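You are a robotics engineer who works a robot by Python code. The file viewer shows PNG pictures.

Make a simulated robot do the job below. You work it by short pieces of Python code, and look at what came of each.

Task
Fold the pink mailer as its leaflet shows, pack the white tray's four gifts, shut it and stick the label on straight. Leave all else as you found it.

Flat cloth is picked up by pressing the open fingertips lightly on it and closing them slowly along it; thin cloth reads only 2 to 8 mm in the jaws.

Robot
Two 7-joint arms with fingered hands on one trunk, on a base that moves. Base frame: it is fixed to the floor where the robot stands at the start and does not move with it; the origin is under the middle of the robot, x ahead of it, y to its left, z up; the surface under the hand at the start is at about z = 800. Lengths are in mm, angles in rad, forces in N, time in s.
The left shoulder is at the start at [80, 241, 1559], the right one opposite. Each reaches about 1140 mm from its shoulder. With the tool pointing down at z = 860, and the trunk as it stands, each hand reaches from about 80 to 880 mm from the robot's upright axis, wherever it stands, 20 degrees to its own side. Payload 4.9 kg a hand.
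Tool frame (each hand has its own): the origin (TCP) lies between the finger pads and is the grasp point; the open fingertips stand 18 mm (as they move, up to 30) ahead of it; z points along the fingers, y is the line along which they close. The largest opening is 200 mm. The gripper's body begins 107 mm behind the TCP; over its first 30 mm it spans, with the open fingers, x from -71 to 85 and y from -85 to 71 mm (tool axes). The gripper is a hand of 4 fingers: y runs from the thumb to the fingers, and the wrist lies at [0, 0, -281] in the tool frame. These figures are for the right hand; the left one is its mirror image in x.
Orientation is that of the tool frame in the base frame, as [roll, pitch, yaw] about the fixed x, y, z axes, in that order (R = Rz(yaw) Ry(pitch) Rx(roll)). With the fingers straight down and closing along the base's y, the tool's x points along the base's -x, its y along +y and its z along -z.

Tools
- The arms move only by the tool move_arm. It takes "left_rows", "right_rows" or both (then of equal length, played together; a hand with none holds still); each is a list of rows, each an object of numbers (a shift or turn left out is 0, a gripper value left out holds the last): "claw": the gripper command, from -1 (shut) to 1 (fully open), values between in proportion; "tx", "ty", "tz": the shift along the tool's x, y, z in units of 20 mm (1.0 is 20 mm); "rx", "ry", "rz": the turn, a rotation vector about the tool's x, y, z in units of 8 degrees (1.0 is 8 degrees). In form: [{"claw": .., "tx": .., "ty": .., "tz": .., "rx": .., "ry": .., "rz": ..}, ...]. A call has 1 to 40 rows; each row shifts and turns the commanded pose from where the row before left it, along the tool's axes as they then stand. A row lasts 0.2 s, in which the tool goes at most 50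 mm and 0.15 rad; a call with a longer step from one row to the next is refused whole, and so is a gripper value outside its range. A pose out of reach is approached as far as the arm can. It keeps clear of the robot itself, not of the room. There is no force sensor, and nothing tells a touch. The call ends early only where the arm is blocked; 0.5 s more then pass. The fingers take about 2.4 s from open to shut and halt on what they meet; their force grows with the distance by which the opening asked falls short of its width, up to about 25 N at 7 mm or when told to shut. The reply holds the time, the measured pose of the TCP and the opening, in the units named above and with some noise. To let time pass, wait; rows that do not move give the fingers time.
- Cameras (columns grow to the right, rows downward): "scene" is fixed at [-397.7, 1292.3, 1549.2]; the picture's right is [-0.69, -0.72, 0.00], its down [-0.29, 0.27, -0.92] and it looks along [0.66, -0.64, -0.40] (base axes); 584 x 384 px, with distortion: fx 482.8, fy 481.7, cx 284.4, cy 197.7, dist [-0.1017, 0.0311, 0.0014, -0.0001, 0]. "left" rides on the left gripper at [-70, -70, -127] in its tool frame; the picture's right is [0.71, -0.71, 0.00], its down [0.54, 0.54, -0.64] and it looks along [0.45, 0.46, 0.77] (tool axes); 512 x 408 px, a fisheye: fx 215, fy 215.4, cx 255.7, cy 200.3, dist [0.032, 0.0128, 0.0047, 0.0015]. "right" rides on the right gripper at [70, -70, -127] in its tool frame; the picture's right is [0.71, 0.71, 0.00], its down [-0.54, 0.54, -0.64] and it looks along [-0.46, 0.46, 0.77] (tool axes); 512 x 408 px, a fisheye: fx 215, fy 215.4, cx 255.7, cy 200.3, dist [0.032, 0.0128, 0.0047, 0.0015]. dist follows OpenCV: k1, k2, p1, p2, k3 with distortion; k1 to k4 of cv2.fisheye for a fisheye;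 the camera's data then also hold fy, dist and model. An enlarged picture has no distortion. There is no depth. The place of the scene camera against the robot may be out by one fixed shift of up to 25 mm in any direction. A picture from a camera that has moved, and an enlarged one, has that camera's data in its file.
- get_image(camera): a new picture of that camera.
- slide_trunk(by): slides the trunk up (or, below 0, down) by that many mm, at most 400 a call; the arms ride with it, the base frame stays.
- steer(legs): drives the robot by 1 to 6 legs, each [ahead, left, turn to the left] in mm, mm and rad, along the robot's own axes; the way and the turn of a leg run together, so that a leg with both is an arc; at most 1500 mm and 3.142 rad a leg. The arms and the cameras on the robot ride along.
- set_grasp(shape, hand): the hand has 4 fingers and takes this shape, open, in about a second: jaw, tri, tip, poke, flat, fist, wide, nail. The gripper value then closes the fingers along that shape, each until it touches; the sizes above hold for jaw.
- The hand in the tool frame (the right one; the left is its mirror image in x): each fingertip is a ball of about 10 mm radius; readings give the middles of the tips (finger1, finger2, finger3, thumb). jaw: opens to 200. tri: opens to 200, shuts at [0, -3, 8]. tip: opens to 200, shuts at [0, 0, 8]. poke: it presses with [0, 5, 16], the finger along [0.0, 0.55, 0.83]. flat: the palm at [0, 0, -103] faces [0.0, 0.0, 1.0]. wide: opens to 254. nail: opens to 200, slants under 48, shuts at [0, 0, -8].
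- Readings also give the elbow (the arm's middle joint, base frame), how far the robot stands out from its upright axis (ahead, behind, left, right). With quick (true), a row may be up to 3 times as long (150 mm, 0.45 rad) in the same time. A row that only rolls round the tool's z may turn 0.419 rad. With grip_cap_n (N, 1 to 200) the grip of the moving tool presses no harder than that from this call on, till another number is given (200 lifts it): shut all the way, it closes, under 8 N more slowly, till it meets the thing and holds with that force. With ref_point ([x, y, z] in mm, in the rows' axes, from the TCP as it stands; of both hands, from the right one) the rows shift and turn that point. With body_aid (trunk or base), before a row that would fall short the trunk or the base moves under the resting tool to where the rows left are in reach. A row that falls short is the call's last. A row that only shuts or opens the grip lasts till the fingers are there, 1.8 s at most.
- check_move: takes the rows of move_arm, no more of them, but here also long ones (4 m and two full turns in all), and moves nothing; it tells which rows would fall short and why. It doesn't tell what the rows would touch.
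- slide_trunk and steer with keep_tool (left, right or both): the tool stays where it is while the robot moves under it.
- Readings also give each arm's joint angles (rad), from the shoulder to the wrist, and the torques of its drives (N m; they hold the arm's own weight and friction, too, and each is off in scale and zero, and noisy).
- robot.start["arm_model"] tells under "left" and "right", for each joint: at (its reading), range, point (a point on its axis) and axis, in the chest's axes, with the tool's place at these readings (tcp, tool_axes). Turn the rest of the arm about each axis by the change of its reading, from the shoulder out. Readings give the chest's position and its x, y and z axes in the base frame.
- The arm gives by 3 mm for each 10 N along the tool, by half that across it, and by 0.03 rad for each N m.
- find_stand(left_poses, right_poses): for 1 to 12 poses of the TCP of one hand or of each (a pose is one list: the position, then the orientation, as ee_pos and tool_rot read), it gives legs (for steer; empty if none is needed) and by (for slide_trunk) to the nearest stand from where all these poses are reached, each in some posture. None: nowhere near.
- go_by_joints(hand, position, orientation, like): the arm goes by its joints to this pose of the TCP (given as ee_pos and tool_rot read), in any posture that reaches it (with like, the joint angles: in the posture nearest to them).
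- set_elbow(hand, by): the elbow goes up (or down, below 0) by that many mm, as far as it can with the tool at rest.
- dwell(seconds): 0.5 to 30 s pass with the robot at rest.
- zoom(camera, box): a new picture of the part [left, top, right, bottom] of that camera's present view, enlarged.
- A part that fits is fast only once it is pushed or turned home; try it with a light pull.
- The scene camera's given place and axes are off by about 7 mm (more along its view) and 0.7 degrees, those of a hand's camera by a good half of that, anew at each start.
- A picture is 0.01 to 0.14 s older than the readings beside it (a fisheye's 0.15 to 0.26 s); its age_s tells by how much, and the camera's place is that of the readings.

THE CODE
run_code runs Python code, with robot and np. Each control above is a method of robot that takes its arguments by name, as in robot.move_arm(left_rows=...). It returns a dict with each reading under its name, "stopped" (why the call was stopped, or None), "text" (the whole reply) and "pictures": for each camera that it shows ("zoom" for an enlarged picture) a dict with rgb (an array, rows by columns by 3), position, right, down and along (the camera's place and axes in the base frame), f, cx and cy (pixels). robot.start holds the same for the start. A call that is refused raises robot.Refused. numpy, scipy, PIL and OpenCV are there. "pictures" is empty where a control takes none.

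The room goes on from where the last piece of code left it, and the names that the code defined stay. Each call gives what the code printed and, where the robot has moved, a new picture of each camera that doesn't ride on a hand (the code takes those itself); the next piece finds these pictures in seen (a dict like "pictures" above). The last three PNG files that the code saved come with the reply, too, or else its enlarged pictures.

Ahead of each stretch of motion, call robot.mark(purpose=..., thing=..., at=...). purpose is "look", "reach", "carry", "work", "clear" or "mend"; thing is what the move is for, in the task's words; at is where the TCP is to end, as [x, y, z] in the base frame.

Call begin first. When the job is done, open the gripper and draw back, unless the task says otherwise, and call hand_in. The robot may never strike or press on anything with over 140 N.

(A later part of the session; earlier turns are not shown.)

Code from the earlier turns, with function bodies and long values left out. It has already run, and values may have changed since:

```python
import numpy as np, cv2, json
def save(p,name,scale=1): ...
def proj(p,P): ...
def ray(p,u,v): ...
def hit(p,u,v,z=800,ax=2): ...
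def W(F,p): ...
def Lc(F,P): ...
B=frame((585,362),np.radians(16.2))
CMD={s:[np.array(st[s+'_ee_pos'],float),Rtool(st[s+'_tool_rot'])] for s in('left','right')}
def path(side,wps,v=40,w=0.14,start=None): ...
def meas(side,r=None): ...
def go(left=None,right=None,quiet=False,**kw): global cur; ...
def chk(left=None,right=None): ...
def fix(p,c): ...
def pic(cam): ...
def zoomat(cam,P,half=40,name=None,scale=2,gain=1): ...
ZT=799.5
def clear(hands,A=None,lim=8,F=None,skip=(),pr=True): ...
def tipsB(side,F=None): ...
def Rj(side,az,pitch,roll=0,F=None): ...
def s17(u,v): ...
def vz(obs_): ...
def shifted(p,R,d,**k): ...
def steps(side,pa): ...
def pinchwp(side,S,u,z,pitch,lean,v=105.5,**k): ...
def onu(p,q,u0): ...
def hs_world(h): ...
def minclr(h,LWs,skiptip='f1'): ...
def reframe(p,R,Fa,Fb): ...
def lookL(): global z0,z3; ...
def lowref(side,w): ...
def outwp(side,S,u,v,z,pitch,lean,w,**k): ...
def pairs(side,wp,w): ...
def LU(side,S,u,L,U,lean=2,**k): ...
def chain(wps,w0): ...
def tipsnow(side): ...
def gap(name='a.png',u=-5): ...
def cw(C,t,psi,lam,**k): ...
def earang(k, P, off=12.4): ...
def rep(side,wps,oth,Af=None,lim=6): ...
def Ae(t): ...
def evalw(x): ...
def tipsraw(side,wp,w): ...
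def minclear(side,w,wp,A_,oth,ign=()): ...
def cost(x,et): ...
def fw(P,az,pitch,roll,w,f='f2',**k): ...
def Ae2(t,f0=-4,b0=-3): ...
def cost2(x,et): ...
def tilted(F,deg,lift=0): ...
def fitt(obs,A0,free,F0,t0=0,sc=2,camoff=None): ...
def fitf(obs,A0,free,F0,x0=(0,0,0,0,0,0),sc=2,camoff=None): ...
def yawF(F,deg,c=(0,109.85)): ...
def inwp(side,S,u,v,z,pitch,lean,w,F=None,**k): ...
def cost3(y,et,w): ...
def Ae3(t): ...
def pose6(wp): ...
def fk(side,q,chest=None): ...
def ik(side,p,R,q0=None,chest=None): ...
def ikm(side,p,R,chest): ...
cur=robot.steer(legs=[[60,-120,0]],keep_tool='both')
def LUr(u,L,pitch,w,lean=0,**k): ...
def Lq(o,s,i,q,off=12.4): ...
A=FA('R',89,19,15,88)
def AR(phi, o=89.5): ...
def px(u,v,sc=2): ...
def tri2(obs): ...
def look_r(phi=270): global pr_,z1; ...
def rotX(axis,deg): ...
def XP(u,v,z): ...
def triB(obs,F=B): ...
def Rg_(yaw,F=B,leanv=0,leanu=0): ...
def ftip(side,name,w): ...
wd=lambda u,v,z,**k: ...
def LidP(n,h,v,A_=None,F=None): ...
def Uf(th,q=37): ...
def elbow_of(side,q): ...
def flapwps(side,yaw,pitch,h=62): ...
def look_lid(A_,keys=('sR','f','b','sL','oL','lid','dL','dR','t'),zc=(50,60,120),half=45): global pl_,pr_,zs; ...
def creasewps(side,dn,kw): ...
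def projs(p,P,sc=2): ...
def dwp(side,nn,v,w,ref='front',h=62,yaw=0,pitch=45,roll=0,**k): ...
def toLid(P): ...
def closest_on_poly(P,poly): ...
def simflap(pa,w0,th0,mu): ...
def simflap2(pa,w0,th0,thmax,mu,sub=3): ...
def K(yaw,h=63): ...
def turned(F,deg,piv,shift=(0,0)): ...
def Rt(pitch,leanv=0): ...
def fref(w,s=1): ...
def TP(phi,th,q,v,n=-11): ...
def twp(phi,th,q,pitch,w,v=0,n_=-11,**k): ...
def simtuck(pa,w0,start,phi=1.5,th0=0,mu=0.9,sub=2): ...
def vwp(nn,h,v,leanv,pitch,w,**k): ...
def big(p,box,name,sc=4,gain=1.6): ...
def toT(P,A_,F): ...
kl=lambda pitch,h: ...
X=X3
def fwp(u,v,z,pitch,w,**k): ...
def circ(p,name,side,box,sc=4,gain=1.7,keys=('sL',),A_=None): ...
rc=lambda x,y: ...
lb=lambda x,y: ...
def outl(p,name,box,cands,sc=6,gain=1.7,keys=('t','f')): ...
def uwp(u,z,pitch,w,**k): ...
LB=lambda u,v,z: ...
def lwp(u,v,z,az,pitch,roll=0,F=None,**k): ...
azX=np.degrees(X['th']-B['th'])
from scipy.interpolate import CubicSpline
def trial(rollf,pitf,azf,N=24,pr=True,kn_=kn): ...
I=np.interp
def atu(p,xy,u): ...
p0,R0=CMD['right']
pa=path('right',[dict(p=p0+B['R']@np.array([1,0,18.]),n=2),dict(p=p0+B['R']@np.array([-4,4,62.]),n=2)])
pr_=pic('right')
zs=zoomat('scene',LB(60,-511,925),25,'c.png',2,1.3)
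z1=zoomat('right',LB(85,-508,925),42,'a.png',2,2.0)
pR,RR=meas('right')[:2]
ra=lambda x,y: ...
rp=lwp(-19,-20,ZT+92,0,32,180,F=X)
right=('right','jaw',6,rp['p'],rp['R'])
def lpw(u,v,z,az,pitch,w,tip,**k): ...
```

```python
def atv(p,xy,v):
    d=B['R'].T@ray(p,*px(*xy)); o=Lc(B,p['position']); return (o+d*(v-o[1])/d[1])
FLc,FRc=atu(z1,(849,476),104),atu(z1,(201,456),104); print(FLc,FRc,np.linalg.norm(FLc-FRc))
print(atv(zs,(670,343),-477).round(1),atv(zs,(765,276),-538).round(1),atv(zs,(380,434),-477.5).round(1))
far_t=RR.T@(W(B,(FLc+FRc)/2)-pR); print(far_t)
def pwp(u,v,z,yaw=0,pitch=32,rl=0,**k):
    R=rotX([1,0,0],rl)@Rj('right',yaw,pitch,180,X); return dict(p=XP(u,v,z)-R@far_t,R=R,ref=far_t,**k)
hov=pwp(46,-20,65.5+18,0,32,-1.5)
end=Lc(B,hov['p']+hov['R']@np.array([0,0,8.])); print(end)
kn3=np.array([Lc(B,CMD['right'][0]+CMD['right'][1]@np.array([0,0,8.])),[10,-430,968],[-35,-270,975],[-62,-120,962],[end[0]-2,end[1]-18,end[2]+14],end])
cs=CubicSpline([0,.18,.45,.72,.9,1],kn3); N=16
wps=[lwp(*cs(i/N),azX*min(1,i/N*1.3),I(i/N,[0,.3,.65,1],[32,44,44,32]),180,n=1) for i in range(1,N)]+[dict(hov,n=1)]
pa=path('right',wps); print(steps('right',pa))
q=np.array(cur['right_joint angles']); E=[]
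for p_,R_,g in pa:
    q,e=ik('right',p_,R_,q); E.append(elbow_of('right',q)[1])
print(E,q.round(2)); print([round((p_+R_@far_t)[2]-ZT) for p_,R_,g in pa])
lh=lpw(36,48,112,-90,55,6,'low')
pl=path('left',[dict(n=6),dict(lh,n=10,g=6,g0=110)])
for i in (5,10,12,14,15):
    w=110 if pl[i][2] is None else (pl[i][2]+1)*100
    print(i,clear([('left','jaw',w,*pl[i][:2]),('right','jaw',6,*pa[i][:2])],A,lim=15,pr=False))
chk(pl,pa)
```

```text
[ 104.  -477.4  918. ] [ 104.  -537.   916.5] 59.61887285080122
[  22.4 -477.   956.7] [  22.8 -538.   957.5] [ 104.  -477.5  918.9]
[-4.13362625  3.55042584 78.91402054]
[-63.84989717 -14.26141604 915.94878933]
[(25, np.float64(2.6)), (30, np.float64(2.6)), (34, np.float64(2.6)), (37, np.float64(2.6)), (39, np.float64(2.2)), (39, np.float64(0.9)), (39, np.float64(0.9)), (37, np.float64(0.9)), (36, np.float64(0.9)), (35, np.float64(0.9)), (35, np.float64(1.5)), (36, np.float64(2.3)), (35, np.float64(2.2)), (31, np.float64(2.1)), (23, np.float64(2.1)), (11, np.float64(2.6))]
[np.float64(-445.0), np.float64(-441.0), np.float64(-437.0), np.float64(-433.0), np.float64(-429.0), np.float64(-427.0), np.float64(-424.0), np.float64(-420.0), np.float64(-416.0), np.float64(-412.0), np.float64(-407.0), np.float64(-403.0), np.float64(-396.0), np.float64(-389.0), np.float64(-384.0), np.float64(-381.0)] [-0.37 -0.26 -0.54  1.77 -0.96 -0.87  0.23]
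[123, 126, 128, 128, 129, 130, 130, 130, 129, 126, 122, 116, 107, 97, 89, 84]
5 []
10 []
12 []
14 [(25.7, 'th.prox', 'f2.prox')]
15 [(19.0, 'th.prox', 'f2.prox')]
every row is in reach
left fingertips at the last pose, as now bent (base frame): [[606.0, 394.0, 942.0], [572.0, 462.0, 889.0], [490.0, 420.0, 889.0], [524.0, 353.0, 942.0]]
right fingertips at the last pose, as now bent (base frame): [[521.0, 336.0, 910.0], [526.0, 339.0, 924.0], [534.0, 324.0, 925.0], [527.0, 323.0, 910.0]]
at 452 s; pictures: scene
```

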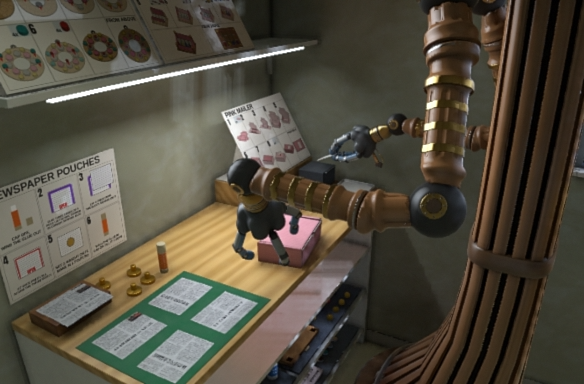

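```python
robot.mark(purpose='carry',thing='label',at=pa[-1][0].tolist())
go(pl,pa)
look_lid(A,keys=('sR','f','sL'),zc=(0,-10,70),half=50)
```

```text
t 455.8 stopped: None
left B [-23.   58.2 923.6] err [0.5 0.  0.3] [-0.2  0.   0. ] w 6.0 tips [[-13.0, -0.1, 8.8], [0.3, 13.9, 7.9], [13.5, -0.3, 9.2], [-0.1, -13.3, 8.7]] 
    q [-1.33, -0.349, 1.269, 1.829, 0.915, -1.508, 1.127] tq [-0.38, -7.15, 6.01, 12.25, 1.15, 0.26, 0.39] elbow [-467.  257. 1132.]
right B [-69.7 -14.8 917.9] err [ 0.8  0.6 -2.3] [-0.1  0.2  0.1] w 6.3 tips [[9.6, 2.6, 8.0], [-1.5, 13.1, 5.7], [-13.0, 1.2, 4.7], [0.1, -8.1, 6.9]] 
    q [-0.297, -0.283, -0.59, 1.785, -0.967, -0.846, 0.211] tq [0.68, 5.32, -0.83, 16.44, -1.82, 0.79, 0.16] elbow [-568. -377. 1121.]
[[ 45.6  32.3 122.2]
 [ 46.1  48.6 111.8]
 [ 26.7  47.3 111.2]
 [ 27.2  32.2 122.5]]
[[-18.8  -9.8 109.7]
 [-12.6  -9.8 123.9]
 [-13.5 -26.4 124.6]
 [-20.1 -24.1 110. ]]
at 456 s; pictures: scene, a.png, b.png, c.png
```

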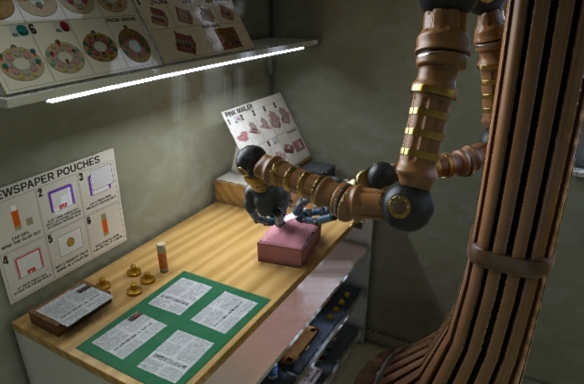

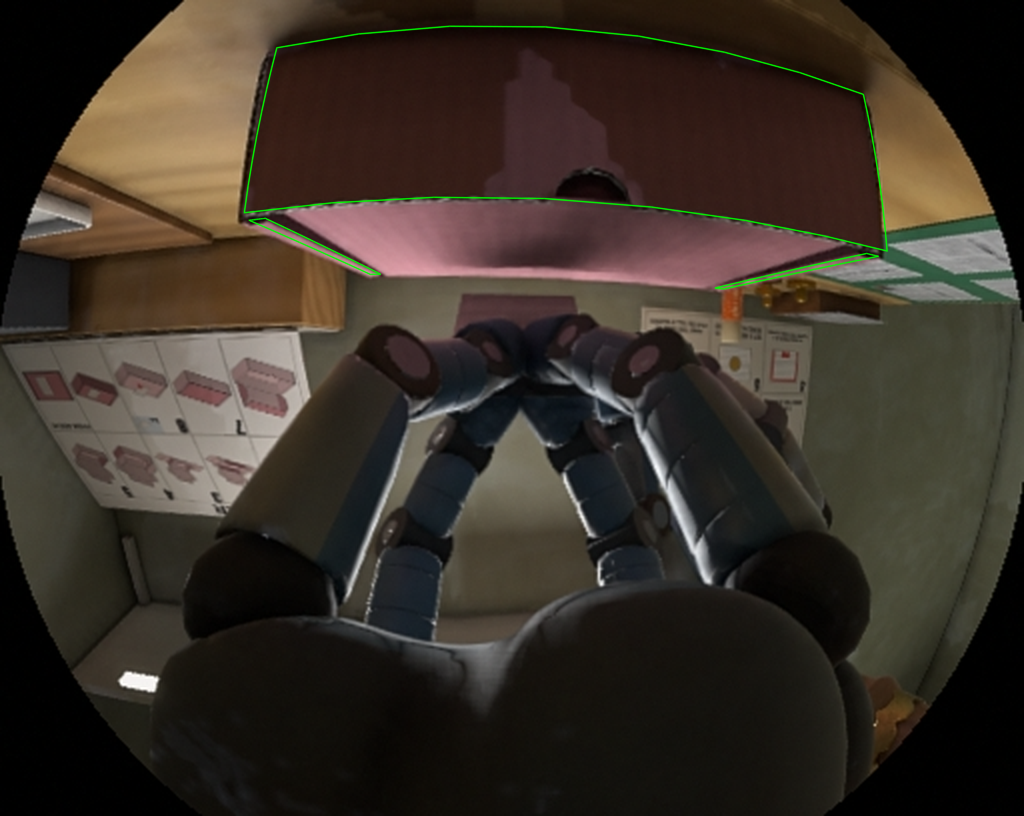

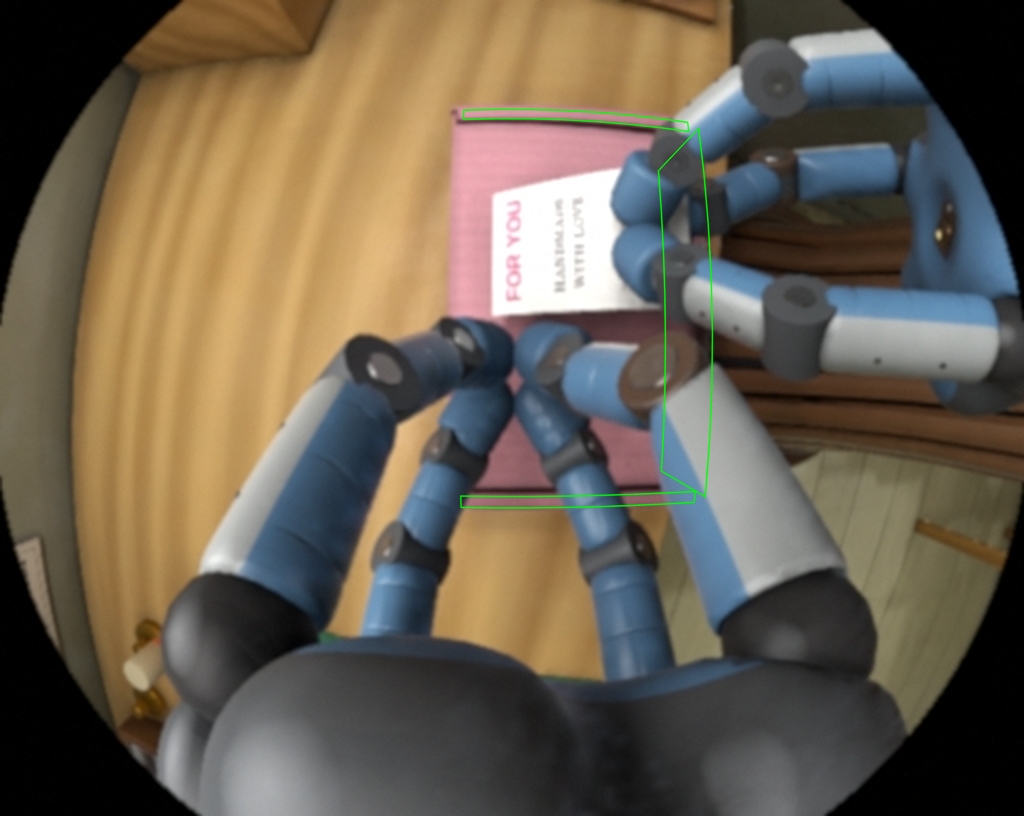

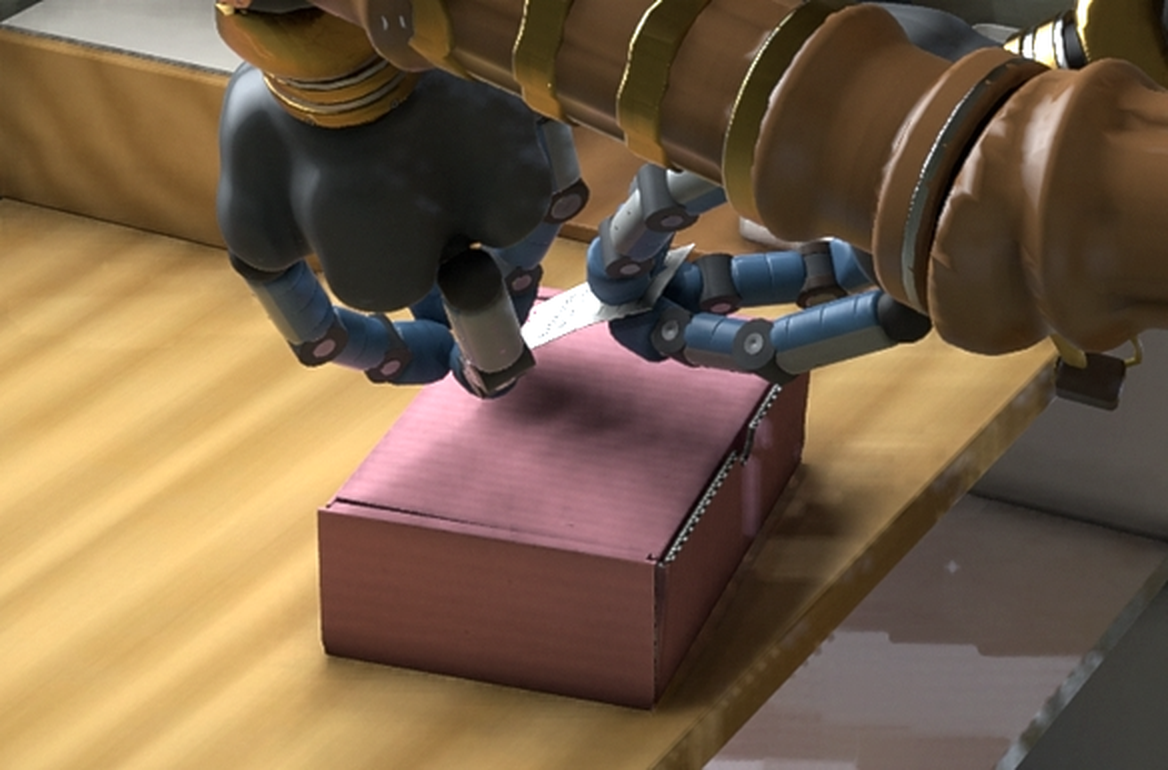

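```python
zl=fix(robot.zoom(camera='left',box=[205,40,345,180])['pictures']['zoom'],'left'); save(zl,'a.png',2)
zr=fix(robot.zoom(camera='right',box=[170,70,380,190])['pictures']['zoom'],'right'); zr['rgb']=np.clip(zr['rgb']*1.8,0,255).astype('uint8'); save(zr,'b.png',2)
zl2=fix(robot.zoom(camera='left',box=[215,180,345,280])['pictures']['zoom'],'left'); save(zl2,'c.png',2)
```

```text
at 456 s; pictures: a.png, b.png, c.png
```

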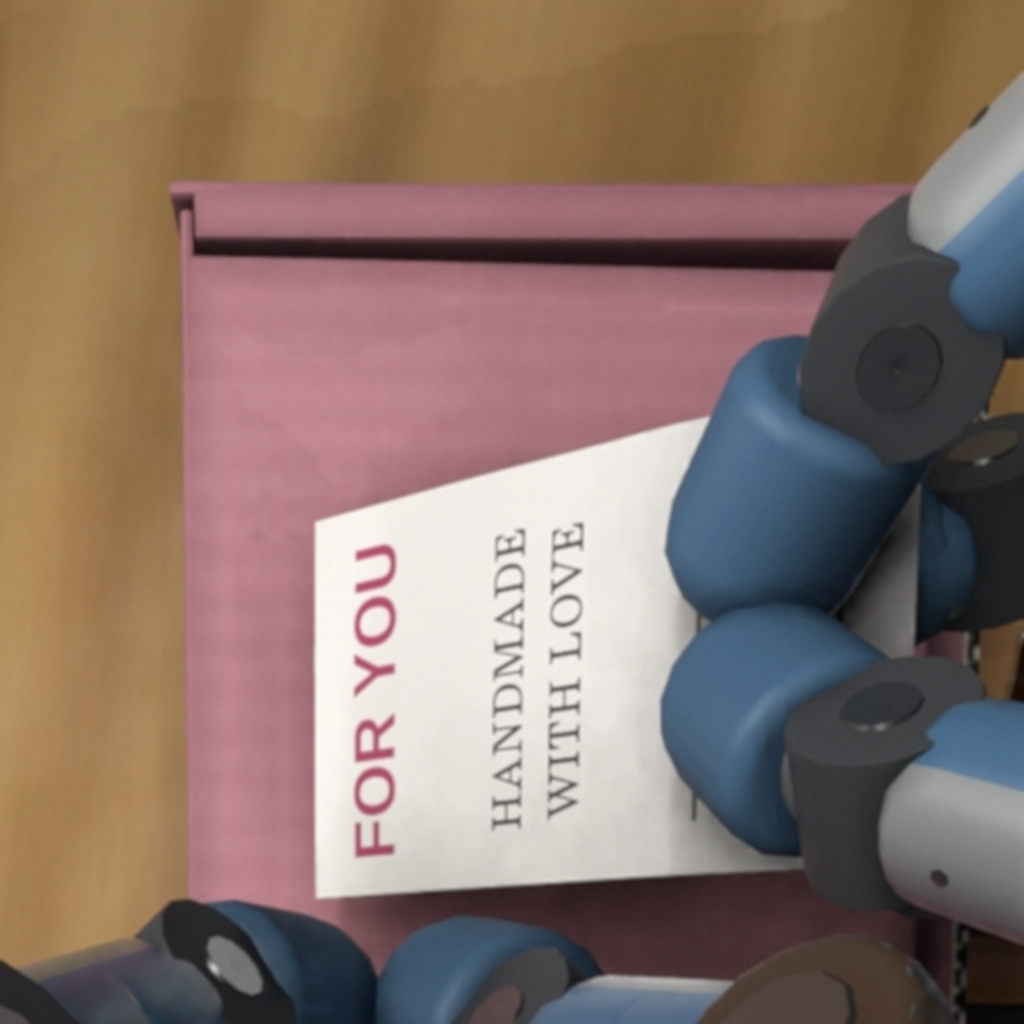

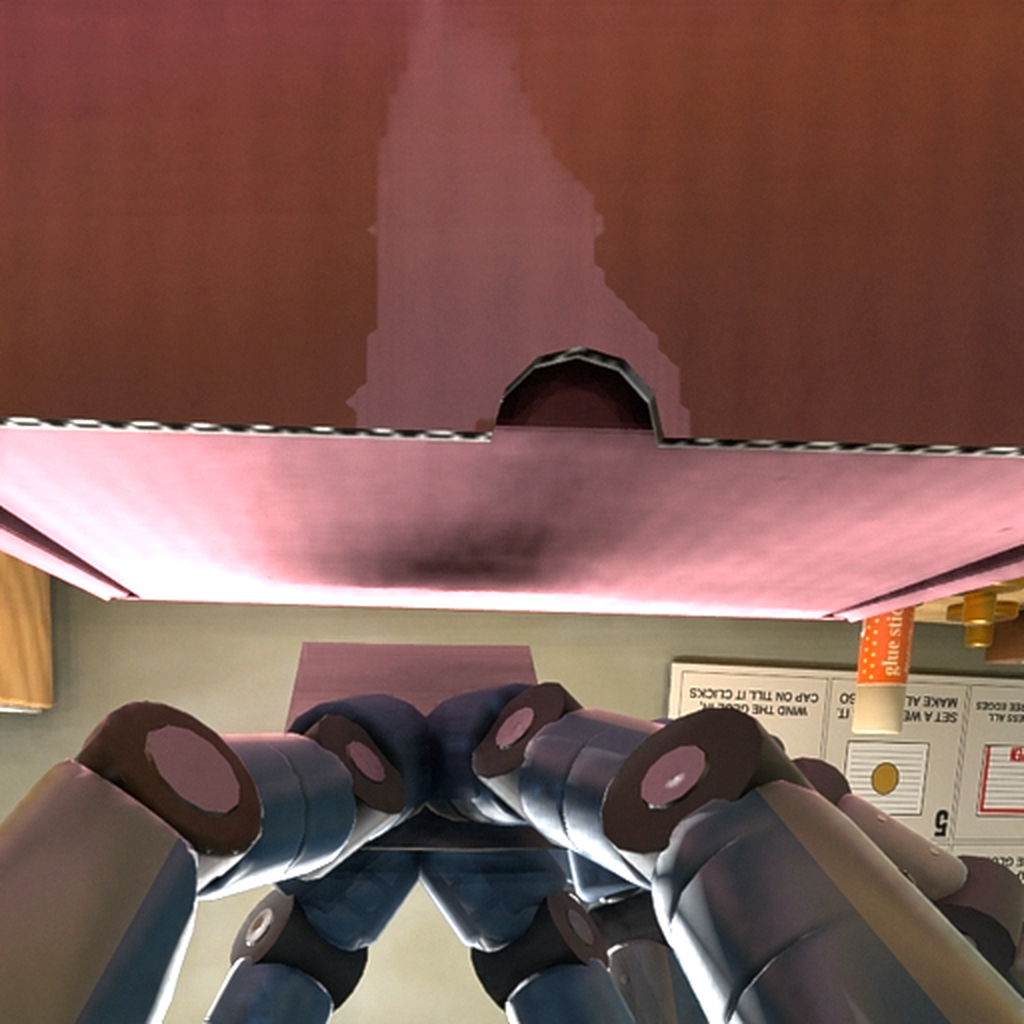

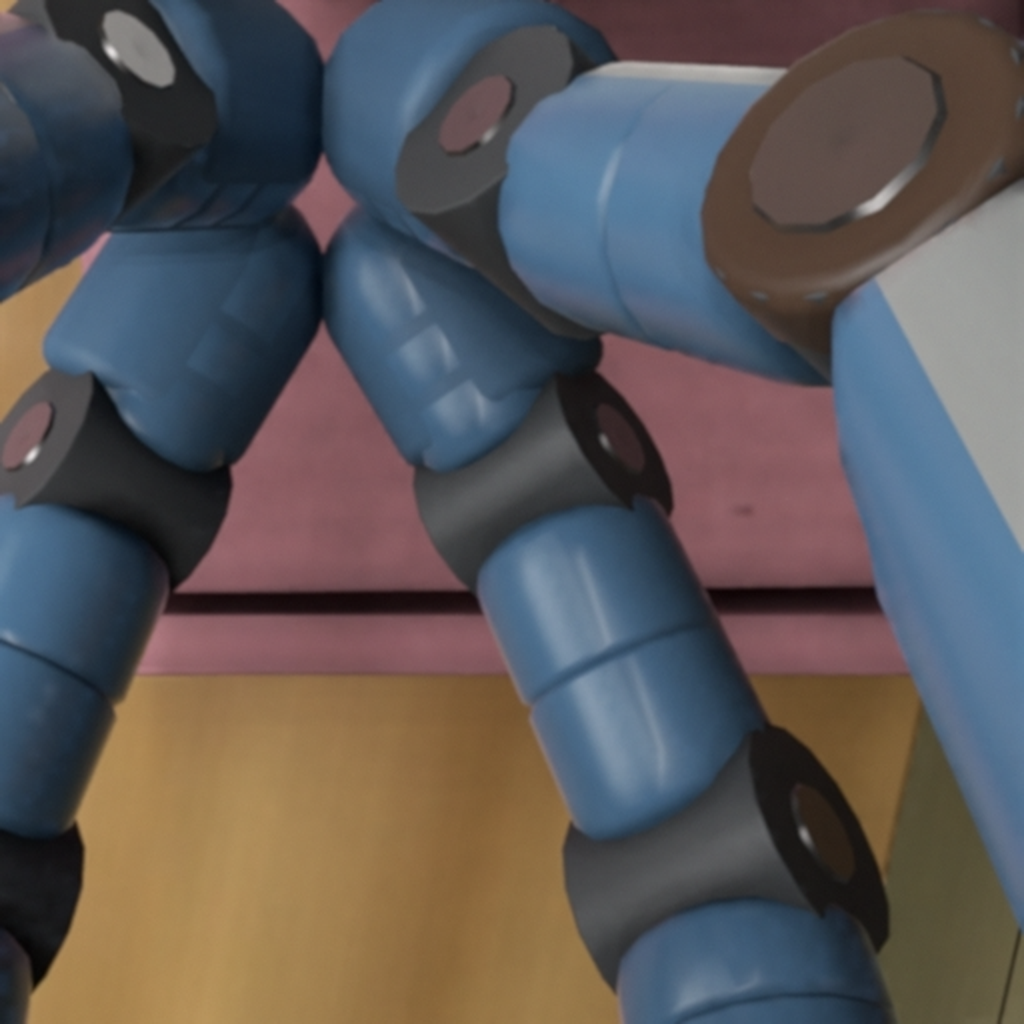

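```python
def hx(p,xy,z): return (Lc(X,hit(p,*px(*xy),ZT+z))-[0,0,ZT]).round(1)
def atuX(p,xy,u):
    d=X['R'].T@ray(p,*px(*xy)); o=Lc(X,p['position']); return (o+d*(u-o[0])/d[0]-[0,0,ZT]).round(1)
print('R cam label far',atuX(zr,(302,642),47),atuX(zr,(529,646),47))
print('R cam rear gaps',atuX(zr,(128,596),66),atuX(zr,(838,615),66),'notch',atuX(zr,(492,440),-70),atuX(zr,(662,444),-70),'lid front',atuX(zr,(577,428),-64))
print('L cam back edge',hx(zl,(183,300),65.4),hx(zl,(186,600),65.4),hx(zl,(189,890),65.4))
print('L cam right wall outer',hx(zl,(172,183),65.6),hx(zl,(550,184),65.6),hx(zl,(905,186),65.6))
print('L cam left wall outer',hx(zl2,(150,676),65.6),hx(zl2,(490,674),65.6),hx(zl2,(900,673),65.6))
print('L cam front wall',hx(zl,(974,650),64),hx(zl,(962,950),64),'lid front',hx(zl,(917,940),62))
for z in (79,81,83): print('label',z,hx(zl,(315,522),z),hx(zl,(317,898),z))
print(triB([(zr,(302,642)),(zl,(315,522))],X),triB([(zr,(529,646)),(zl,(317,898))],X))
print('near edge',hx(zl,(919,490),121),hx(zl,(915,650),121))
```

```text
R cam label far [ 47.  -50.2  78.9] [47.  10.7 78.3]
R cam rear gaps [  66.  -102.6   65.4] [ 66.  102.1  65.1] notch [-70.  -12.2  65.2] [-70.    9.9  65.1] lid front [-64.   -0.1  61.3]
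L cam back edge [ 68.7 -91.1  65.4] [ 68.7 -41.4  65.4] [68.7  8.5 65.4]
L cam right wall outer [  70.3 -109.8   65.6] [   6.1 -109.8   65.6] [ -54.2 -109.6   65.6]
L cam left wall outer [ 59.8 110.1  65.6] [ 11.5 109.8  65.6] [-46.7 109.6  65.6]
L cam front wall [-69.9 -33.6  64. ] [-70.   18.8  64. ] lid front [-62.7  16.9  62. ]
label 79 [ 45.6 -48.9  79. ] [45.4 11.5 79. ]
label 81 [ 45.5 -48.1  81. ] [45.4 11.7 81. ]
label 83 [ 45.4 -47.2  83. ] [45.3 11.9 83. ]
(array([ 45.6, -49.5, 878.4]), [0.5, 0.5]) (array([ 45.5,  10.9, 877.9]), [0.5, 0.5])
near edge [-33.8 -35.5 121. ] [-34.1 -15.5 121. ]
at 456 s; pictures: none, as the robot has not moved
```

```python
p0,R0=CMD['right']
pa=path('right',[dict(p=p0+X['R']@np.array([0.7,-0.9,-11.]),n=2),dict(p=p0+X['R']@np.array([0.7,-0.9,-23.]),n=3)])
print(clear([('right','jaw',6,pa[-1][0]+[0,0,-2.3],pa[-1][1])],A,lim=15,pr=False))
robot.mark(purpose='carry',thing='label',at=pa[-1][0].tolist())
go(None,pa); print(tipsB('right')-[0,0,ZT])
zl=fix(robot.zoom(camera='left',box=[205,40,345,180])['pictures']['zoom'],'left'); save(zl,'a.png',2)
zr=fix(robot.zoom(camera='right',box=[170,90,380,210])['pictures']['zoom'],'right'); zr['rgb']=np.clip(zr['rgb']*1.8,0,255).astype('uint8'); save(zr,'b.png',2)
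zs=zoomat('scene',XP(5,-10,75),25,'c.png',2,1.2)
```

```text
[(7.8, 'r:f1.tip', 'lid'), (8.3, 'r:f1.mid', 'f'), (8.8, 'r:f1.mid', 't')]
t 457.1 stopped: None
left B [-22.9  58.3 923.6] err [0.5 0.1 0.3] [-0.2  0.   0. ] w 6.0 tips [[-13.0, -0.1, 8.8], [0.3, 13.9, 7.9], [13.5, -0.3, 9.2], [-0.1, -13.3, 8.7]] 
    q [-1.33, -0.349, 1.269, 1.831, 0.915, -1.508, 1.127] tq [-1.26, -6.64, 6.23, 11.94, 1.11, 0.29, 0.33] elbow [-467.  257. 1132.]
right B [-70.5 -15.9 895.3] err [-0.8  0.3 -1.9] [0.  0.2 0.1] w 6.3 tips [[9.6, 2.6, 8.0], [-1.5, 13.1, 5.7], [-13.0, 1.2, 4.7], [0.1, -8.1, 6.9]] 
    q [-0.291, -0.276, -0.586, 1.723, -1.004, -0.812, 0.269] tq [0.03, 5.06, -0.55, 16.68, -1.78, 0.68, 0.17] elbow [-566. -378. 1116.]
[[-19.7 -10.6  87.1]
 [-13.6 -10.7 101.3]
 [-14.5 -27.2 102. ]
 [-21.1 -24.9  87.4]]
at 457 s; pictures: scene, a.png, b.png, c.png
```

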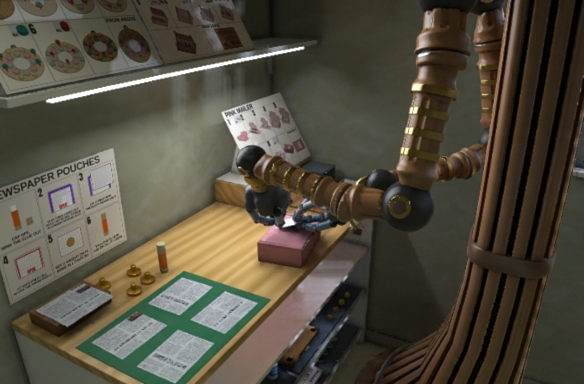

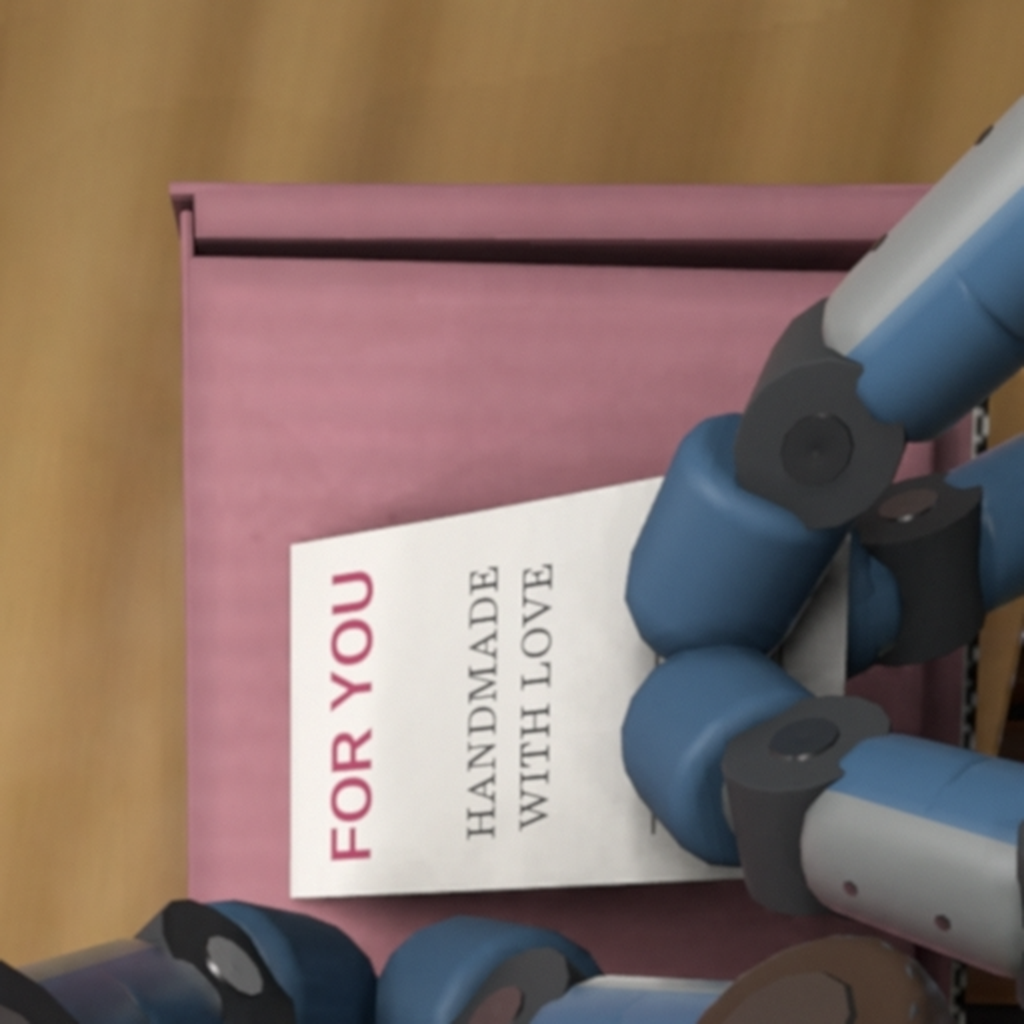

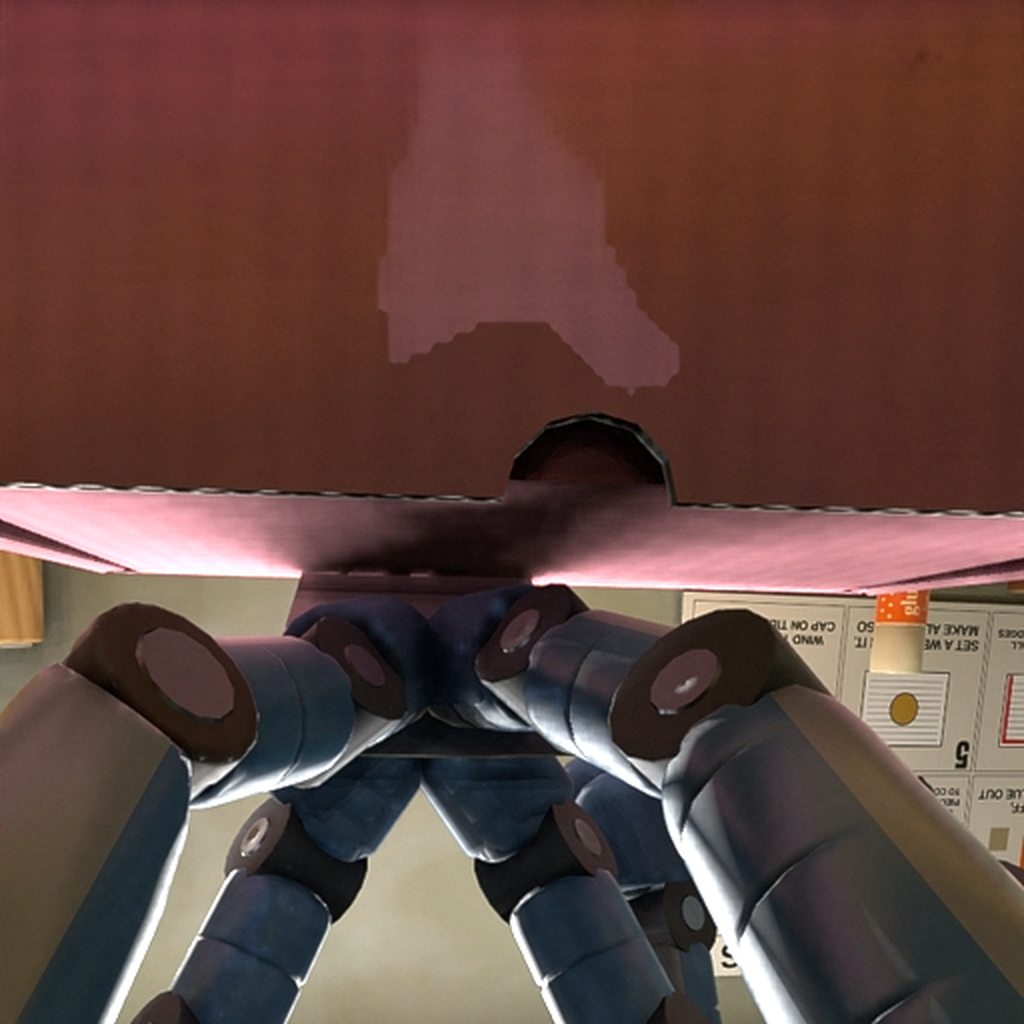

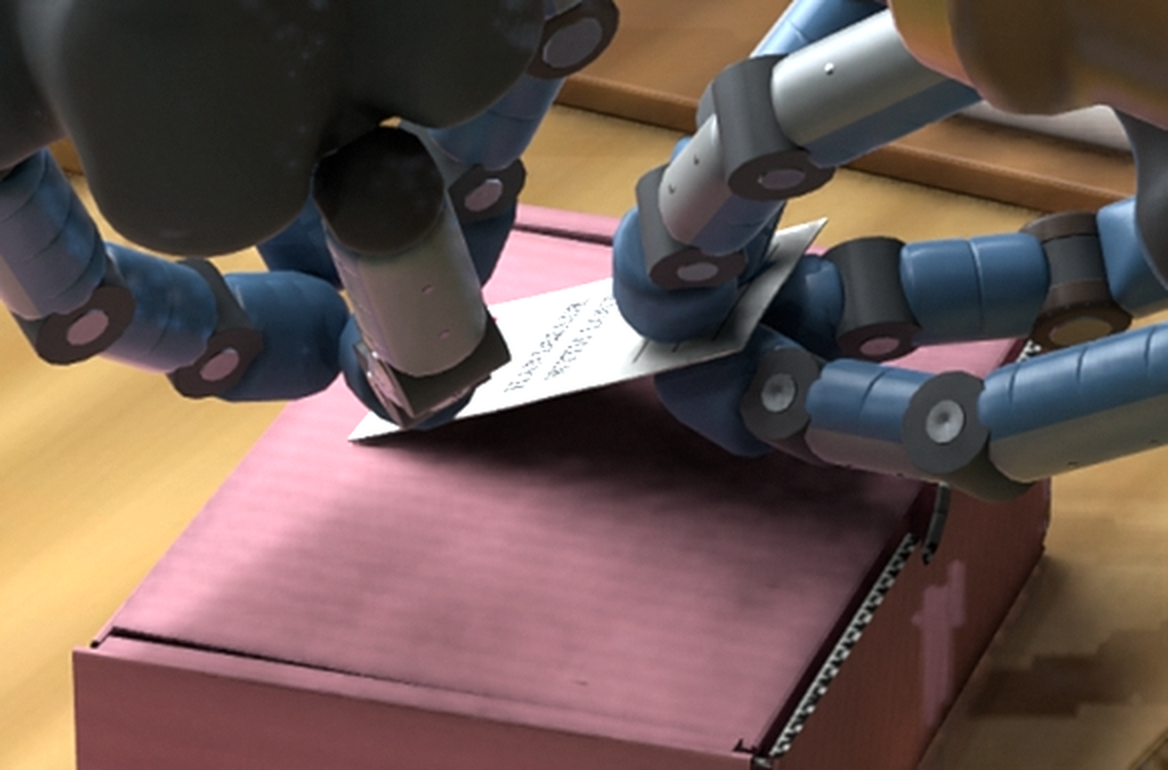

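```python
print(hx(zl,(291,546),65),hx(zl,(291,897),65))
pl=path('left',[dict(lpw(35,0,104,-90,55,6,'low'),n=2),dict(lpw(34,-20,90,-90,55,6,'low'),n=1),dict(lpw(34,-20.5,72.5,-90,55,6,'low'),n=4)])
right=('right','jaw',6,*meas('right')[:2])
for p_,R_,g in pl: print([x for x in clear([('left','jaw',6,p_,R_),right],A,lim=5,pr=False)])
robot.mark(purpose='work',thing='label, far end pressed on',at=pl[-1][0].tolist())
go(pl,None); print(tipsB('left')-[0,0,ZT])
pl_=pic('left'); big(pl_,(340,100,800,560),'a.png',4,1.1)
zs=zoomat('scene',XP(5,-10,75),25,'c.png',2,1.2)
```

```text
[ 50.5 -50.5  65. ] [50.7  9.8 65. ]
[(22.4, 'th.mid', 'f2.prox')]
[(19.1, 'f3.dist', 'f2.tip')]
[(7.7, 'f3.mid', 'f2.tip')]
[(7.2, 'f3.mid', 'f2.tip')]
[(7.4, 'f3.mid', 'f2.tip')]
[(1.6, 'l:f2.tip', 'lid'), (8.0, 'th.mid', 'f3.dist')]
[(-2.8, 'l:f2.tip', 'lid'), (5.9, 'th.mid', 'f3.dist')]
t 459.0 stopped: None
left B [-11.8  -8.7 886.1] err [1.1 0.8 2.3] [-0.1 -0.   0.1] w 6.0 tips [[-13.8, -0.6, 9.5], [-0.9, 12.3, 6.9], [10.8, -1.0, 8.8], [-0.1, -13.3, 8.7]] 
    q [-1.396, -0.269, 1.232, 1.747, 0.822, -1.421, 1.15] tq [-2.3, -4.63, 3.72, 8.25, 0.02, -0.52, 0.45] elbow [-451.  222. 1123.]
right B [-71.  -16.2 894.8] err [-1.4 -0.1 -2.4] [-0.1  0.2  0.1] w 6.4 tips [[9.6, 2.6, 8.0], [-1.5, 13.1, 5.7], [-13.0, 1.2, 4.7], [-0.3, -8.1, 8.2]] 
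    q [-0.291, -0.276, -0.586, 1.723, -1.0, -0.812, 0.269] tq [0.22, 6.51, -1.59, 17.14, -1.84, 1.06, 0.08] elbow [-566. -378. 1116.]
[[ 44.5 -36.6  84.7]
 [ 44.5 -20.2  76.3]
 [ 26.9 -22.2  75.4]
 [ 25.9 -35.6  84.9]]
at 459 s; pictures: scene, a.png, c.png
```

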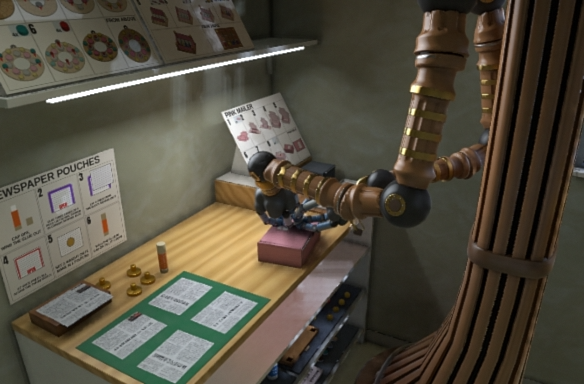

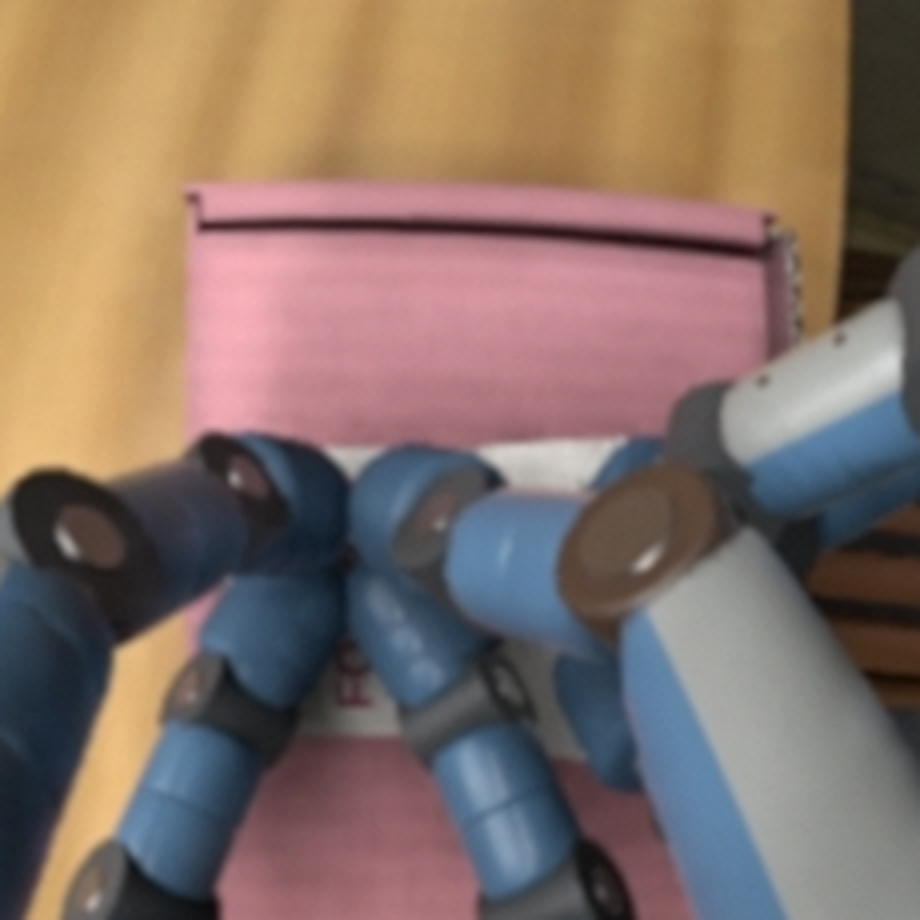

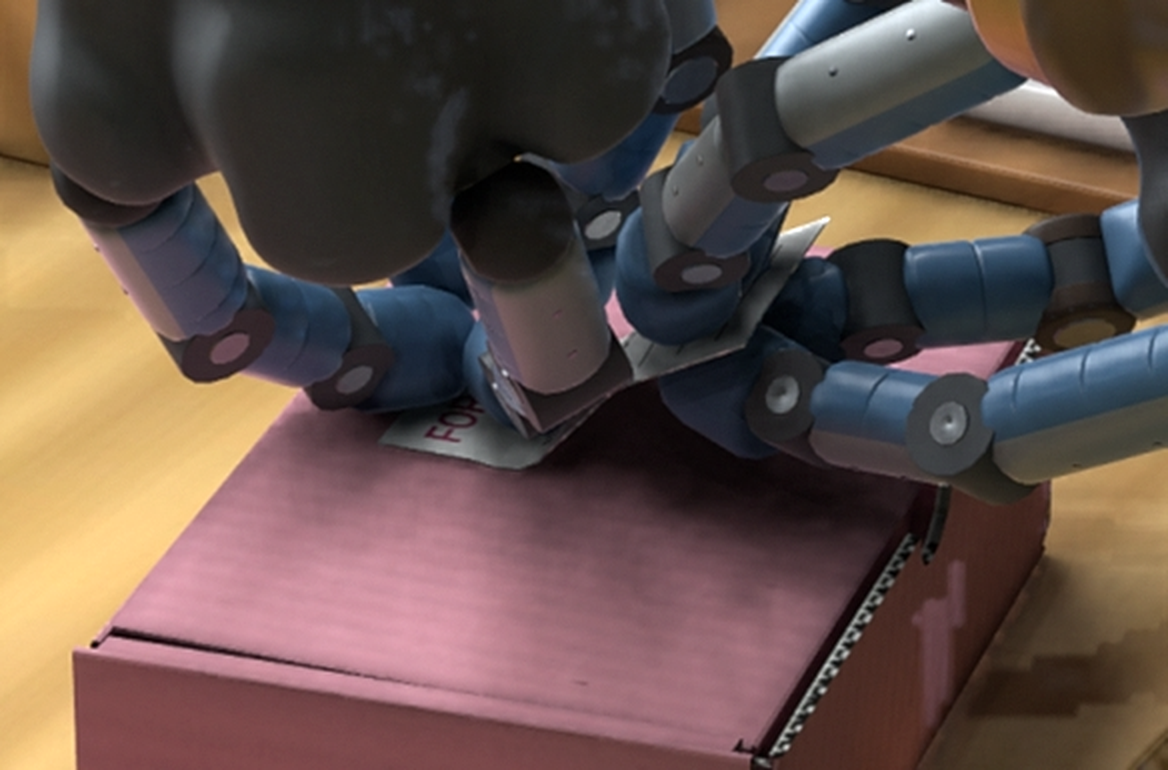

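```python
la=lambda x,y:(340+x/2,100+y/2)
print(hx(pl_,la(305,738),65),hx(pl_,la(398,739),64.6),hx(pl_,la(335,445),65),hx(pl_,la(188,186),65.6),hx(pl_,la(186,400),65.4))
p0,R0=CMD['right']
pa=path('right',[dict(g=19,n=1),dict(p=p0+X['R']@np.array([-20,0,3.]),n=2),dict(p=p0+X['R']@np.array([-52,0,10.]),n=2)])
for p_,R_,g in pa: print(clear([('right','jaw',19,p_+[0,0,-2.3],R_)],A,lim=6,pr=False))
robot.mark(purpose='clear',thing='label',at=pa[-1][0].tolist())
go(None,pa); print(tipsB('right')-[0,0,ZT])
pl_=pic('left'); big(pl_,(340,100,800,560),'a.png',4,1.1)
zr=fix(robot.zoom(camera='right',box=[170,90,380,210])['pictures']['zoom'],'right'); zr['rgb']=np.clip(zr['rgb']*1.8,0,255).astype('uint8'); save(zr,'b.png',2)
zs=zoomat('scene',XP(5,-10,75),25,'c.png',2,1.2)
```

```text
[44.7  9.9 65. ] [24.8 10.2 64.6] [ 38.3 -51.9  65. ] [  70.5 -109.8   65.6] [ 69.7 -61.7  65.4]
[(3.8, 'r:f1.tip', 'lid'), (4.5, 'r:f1.mid', 'f'), (5.0, 'r:f1.mid', 't')]
[(5.3, 'r:f1.tip', 'lid')]
[]
[]
[]
t 461.1 stopped: None
left B [-13.8  -8.9 886.4] err [-1.   0.6  2.6] [-0.2  0.   0. ] w 5.9 tips [[-13.8, -0.6, 9.5], [1.7, 11.6, 7.4], [12.1, -1.2, 8.3], [-0.1, -13.3, 8.7]] 
    q [-1.396, -0.267, 1.232, 1.745, 0.824, -1.421, 1.148] tq [-0.09, -6.53, 4.18, 8.76, -0.56, 0.16, 0.4] elbow [-453.  219. 1121.]
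right B [-120.   -26.   906.5] err [ 0.8 -0.3 -0.7] [-0.   0.1  0.2] w 19.4 tips [[11.0, 0.5, 5.2], [-0.2, 13.8, 2.8], [-13.0, 0.2, 4.2], [0.2, -13.8, 5.3]] 
    q [-0.316, -0.374, -0.593, 1.803, -1.066, -0.826, 0.288] tq [1.31, 3.17, -2.06, 15.72, -1.9, 0.53, 0.22] elbow [-605. -391. 1130.]
[[-74.  -12.1  97.7]
 [-66.8 -10.1 113.6]
 [-65.9 -28.8 112.9]
 [-75.1 -29.9  96.1]]
at 461 s; pictures: scene, a.png, b.png, c.png
```

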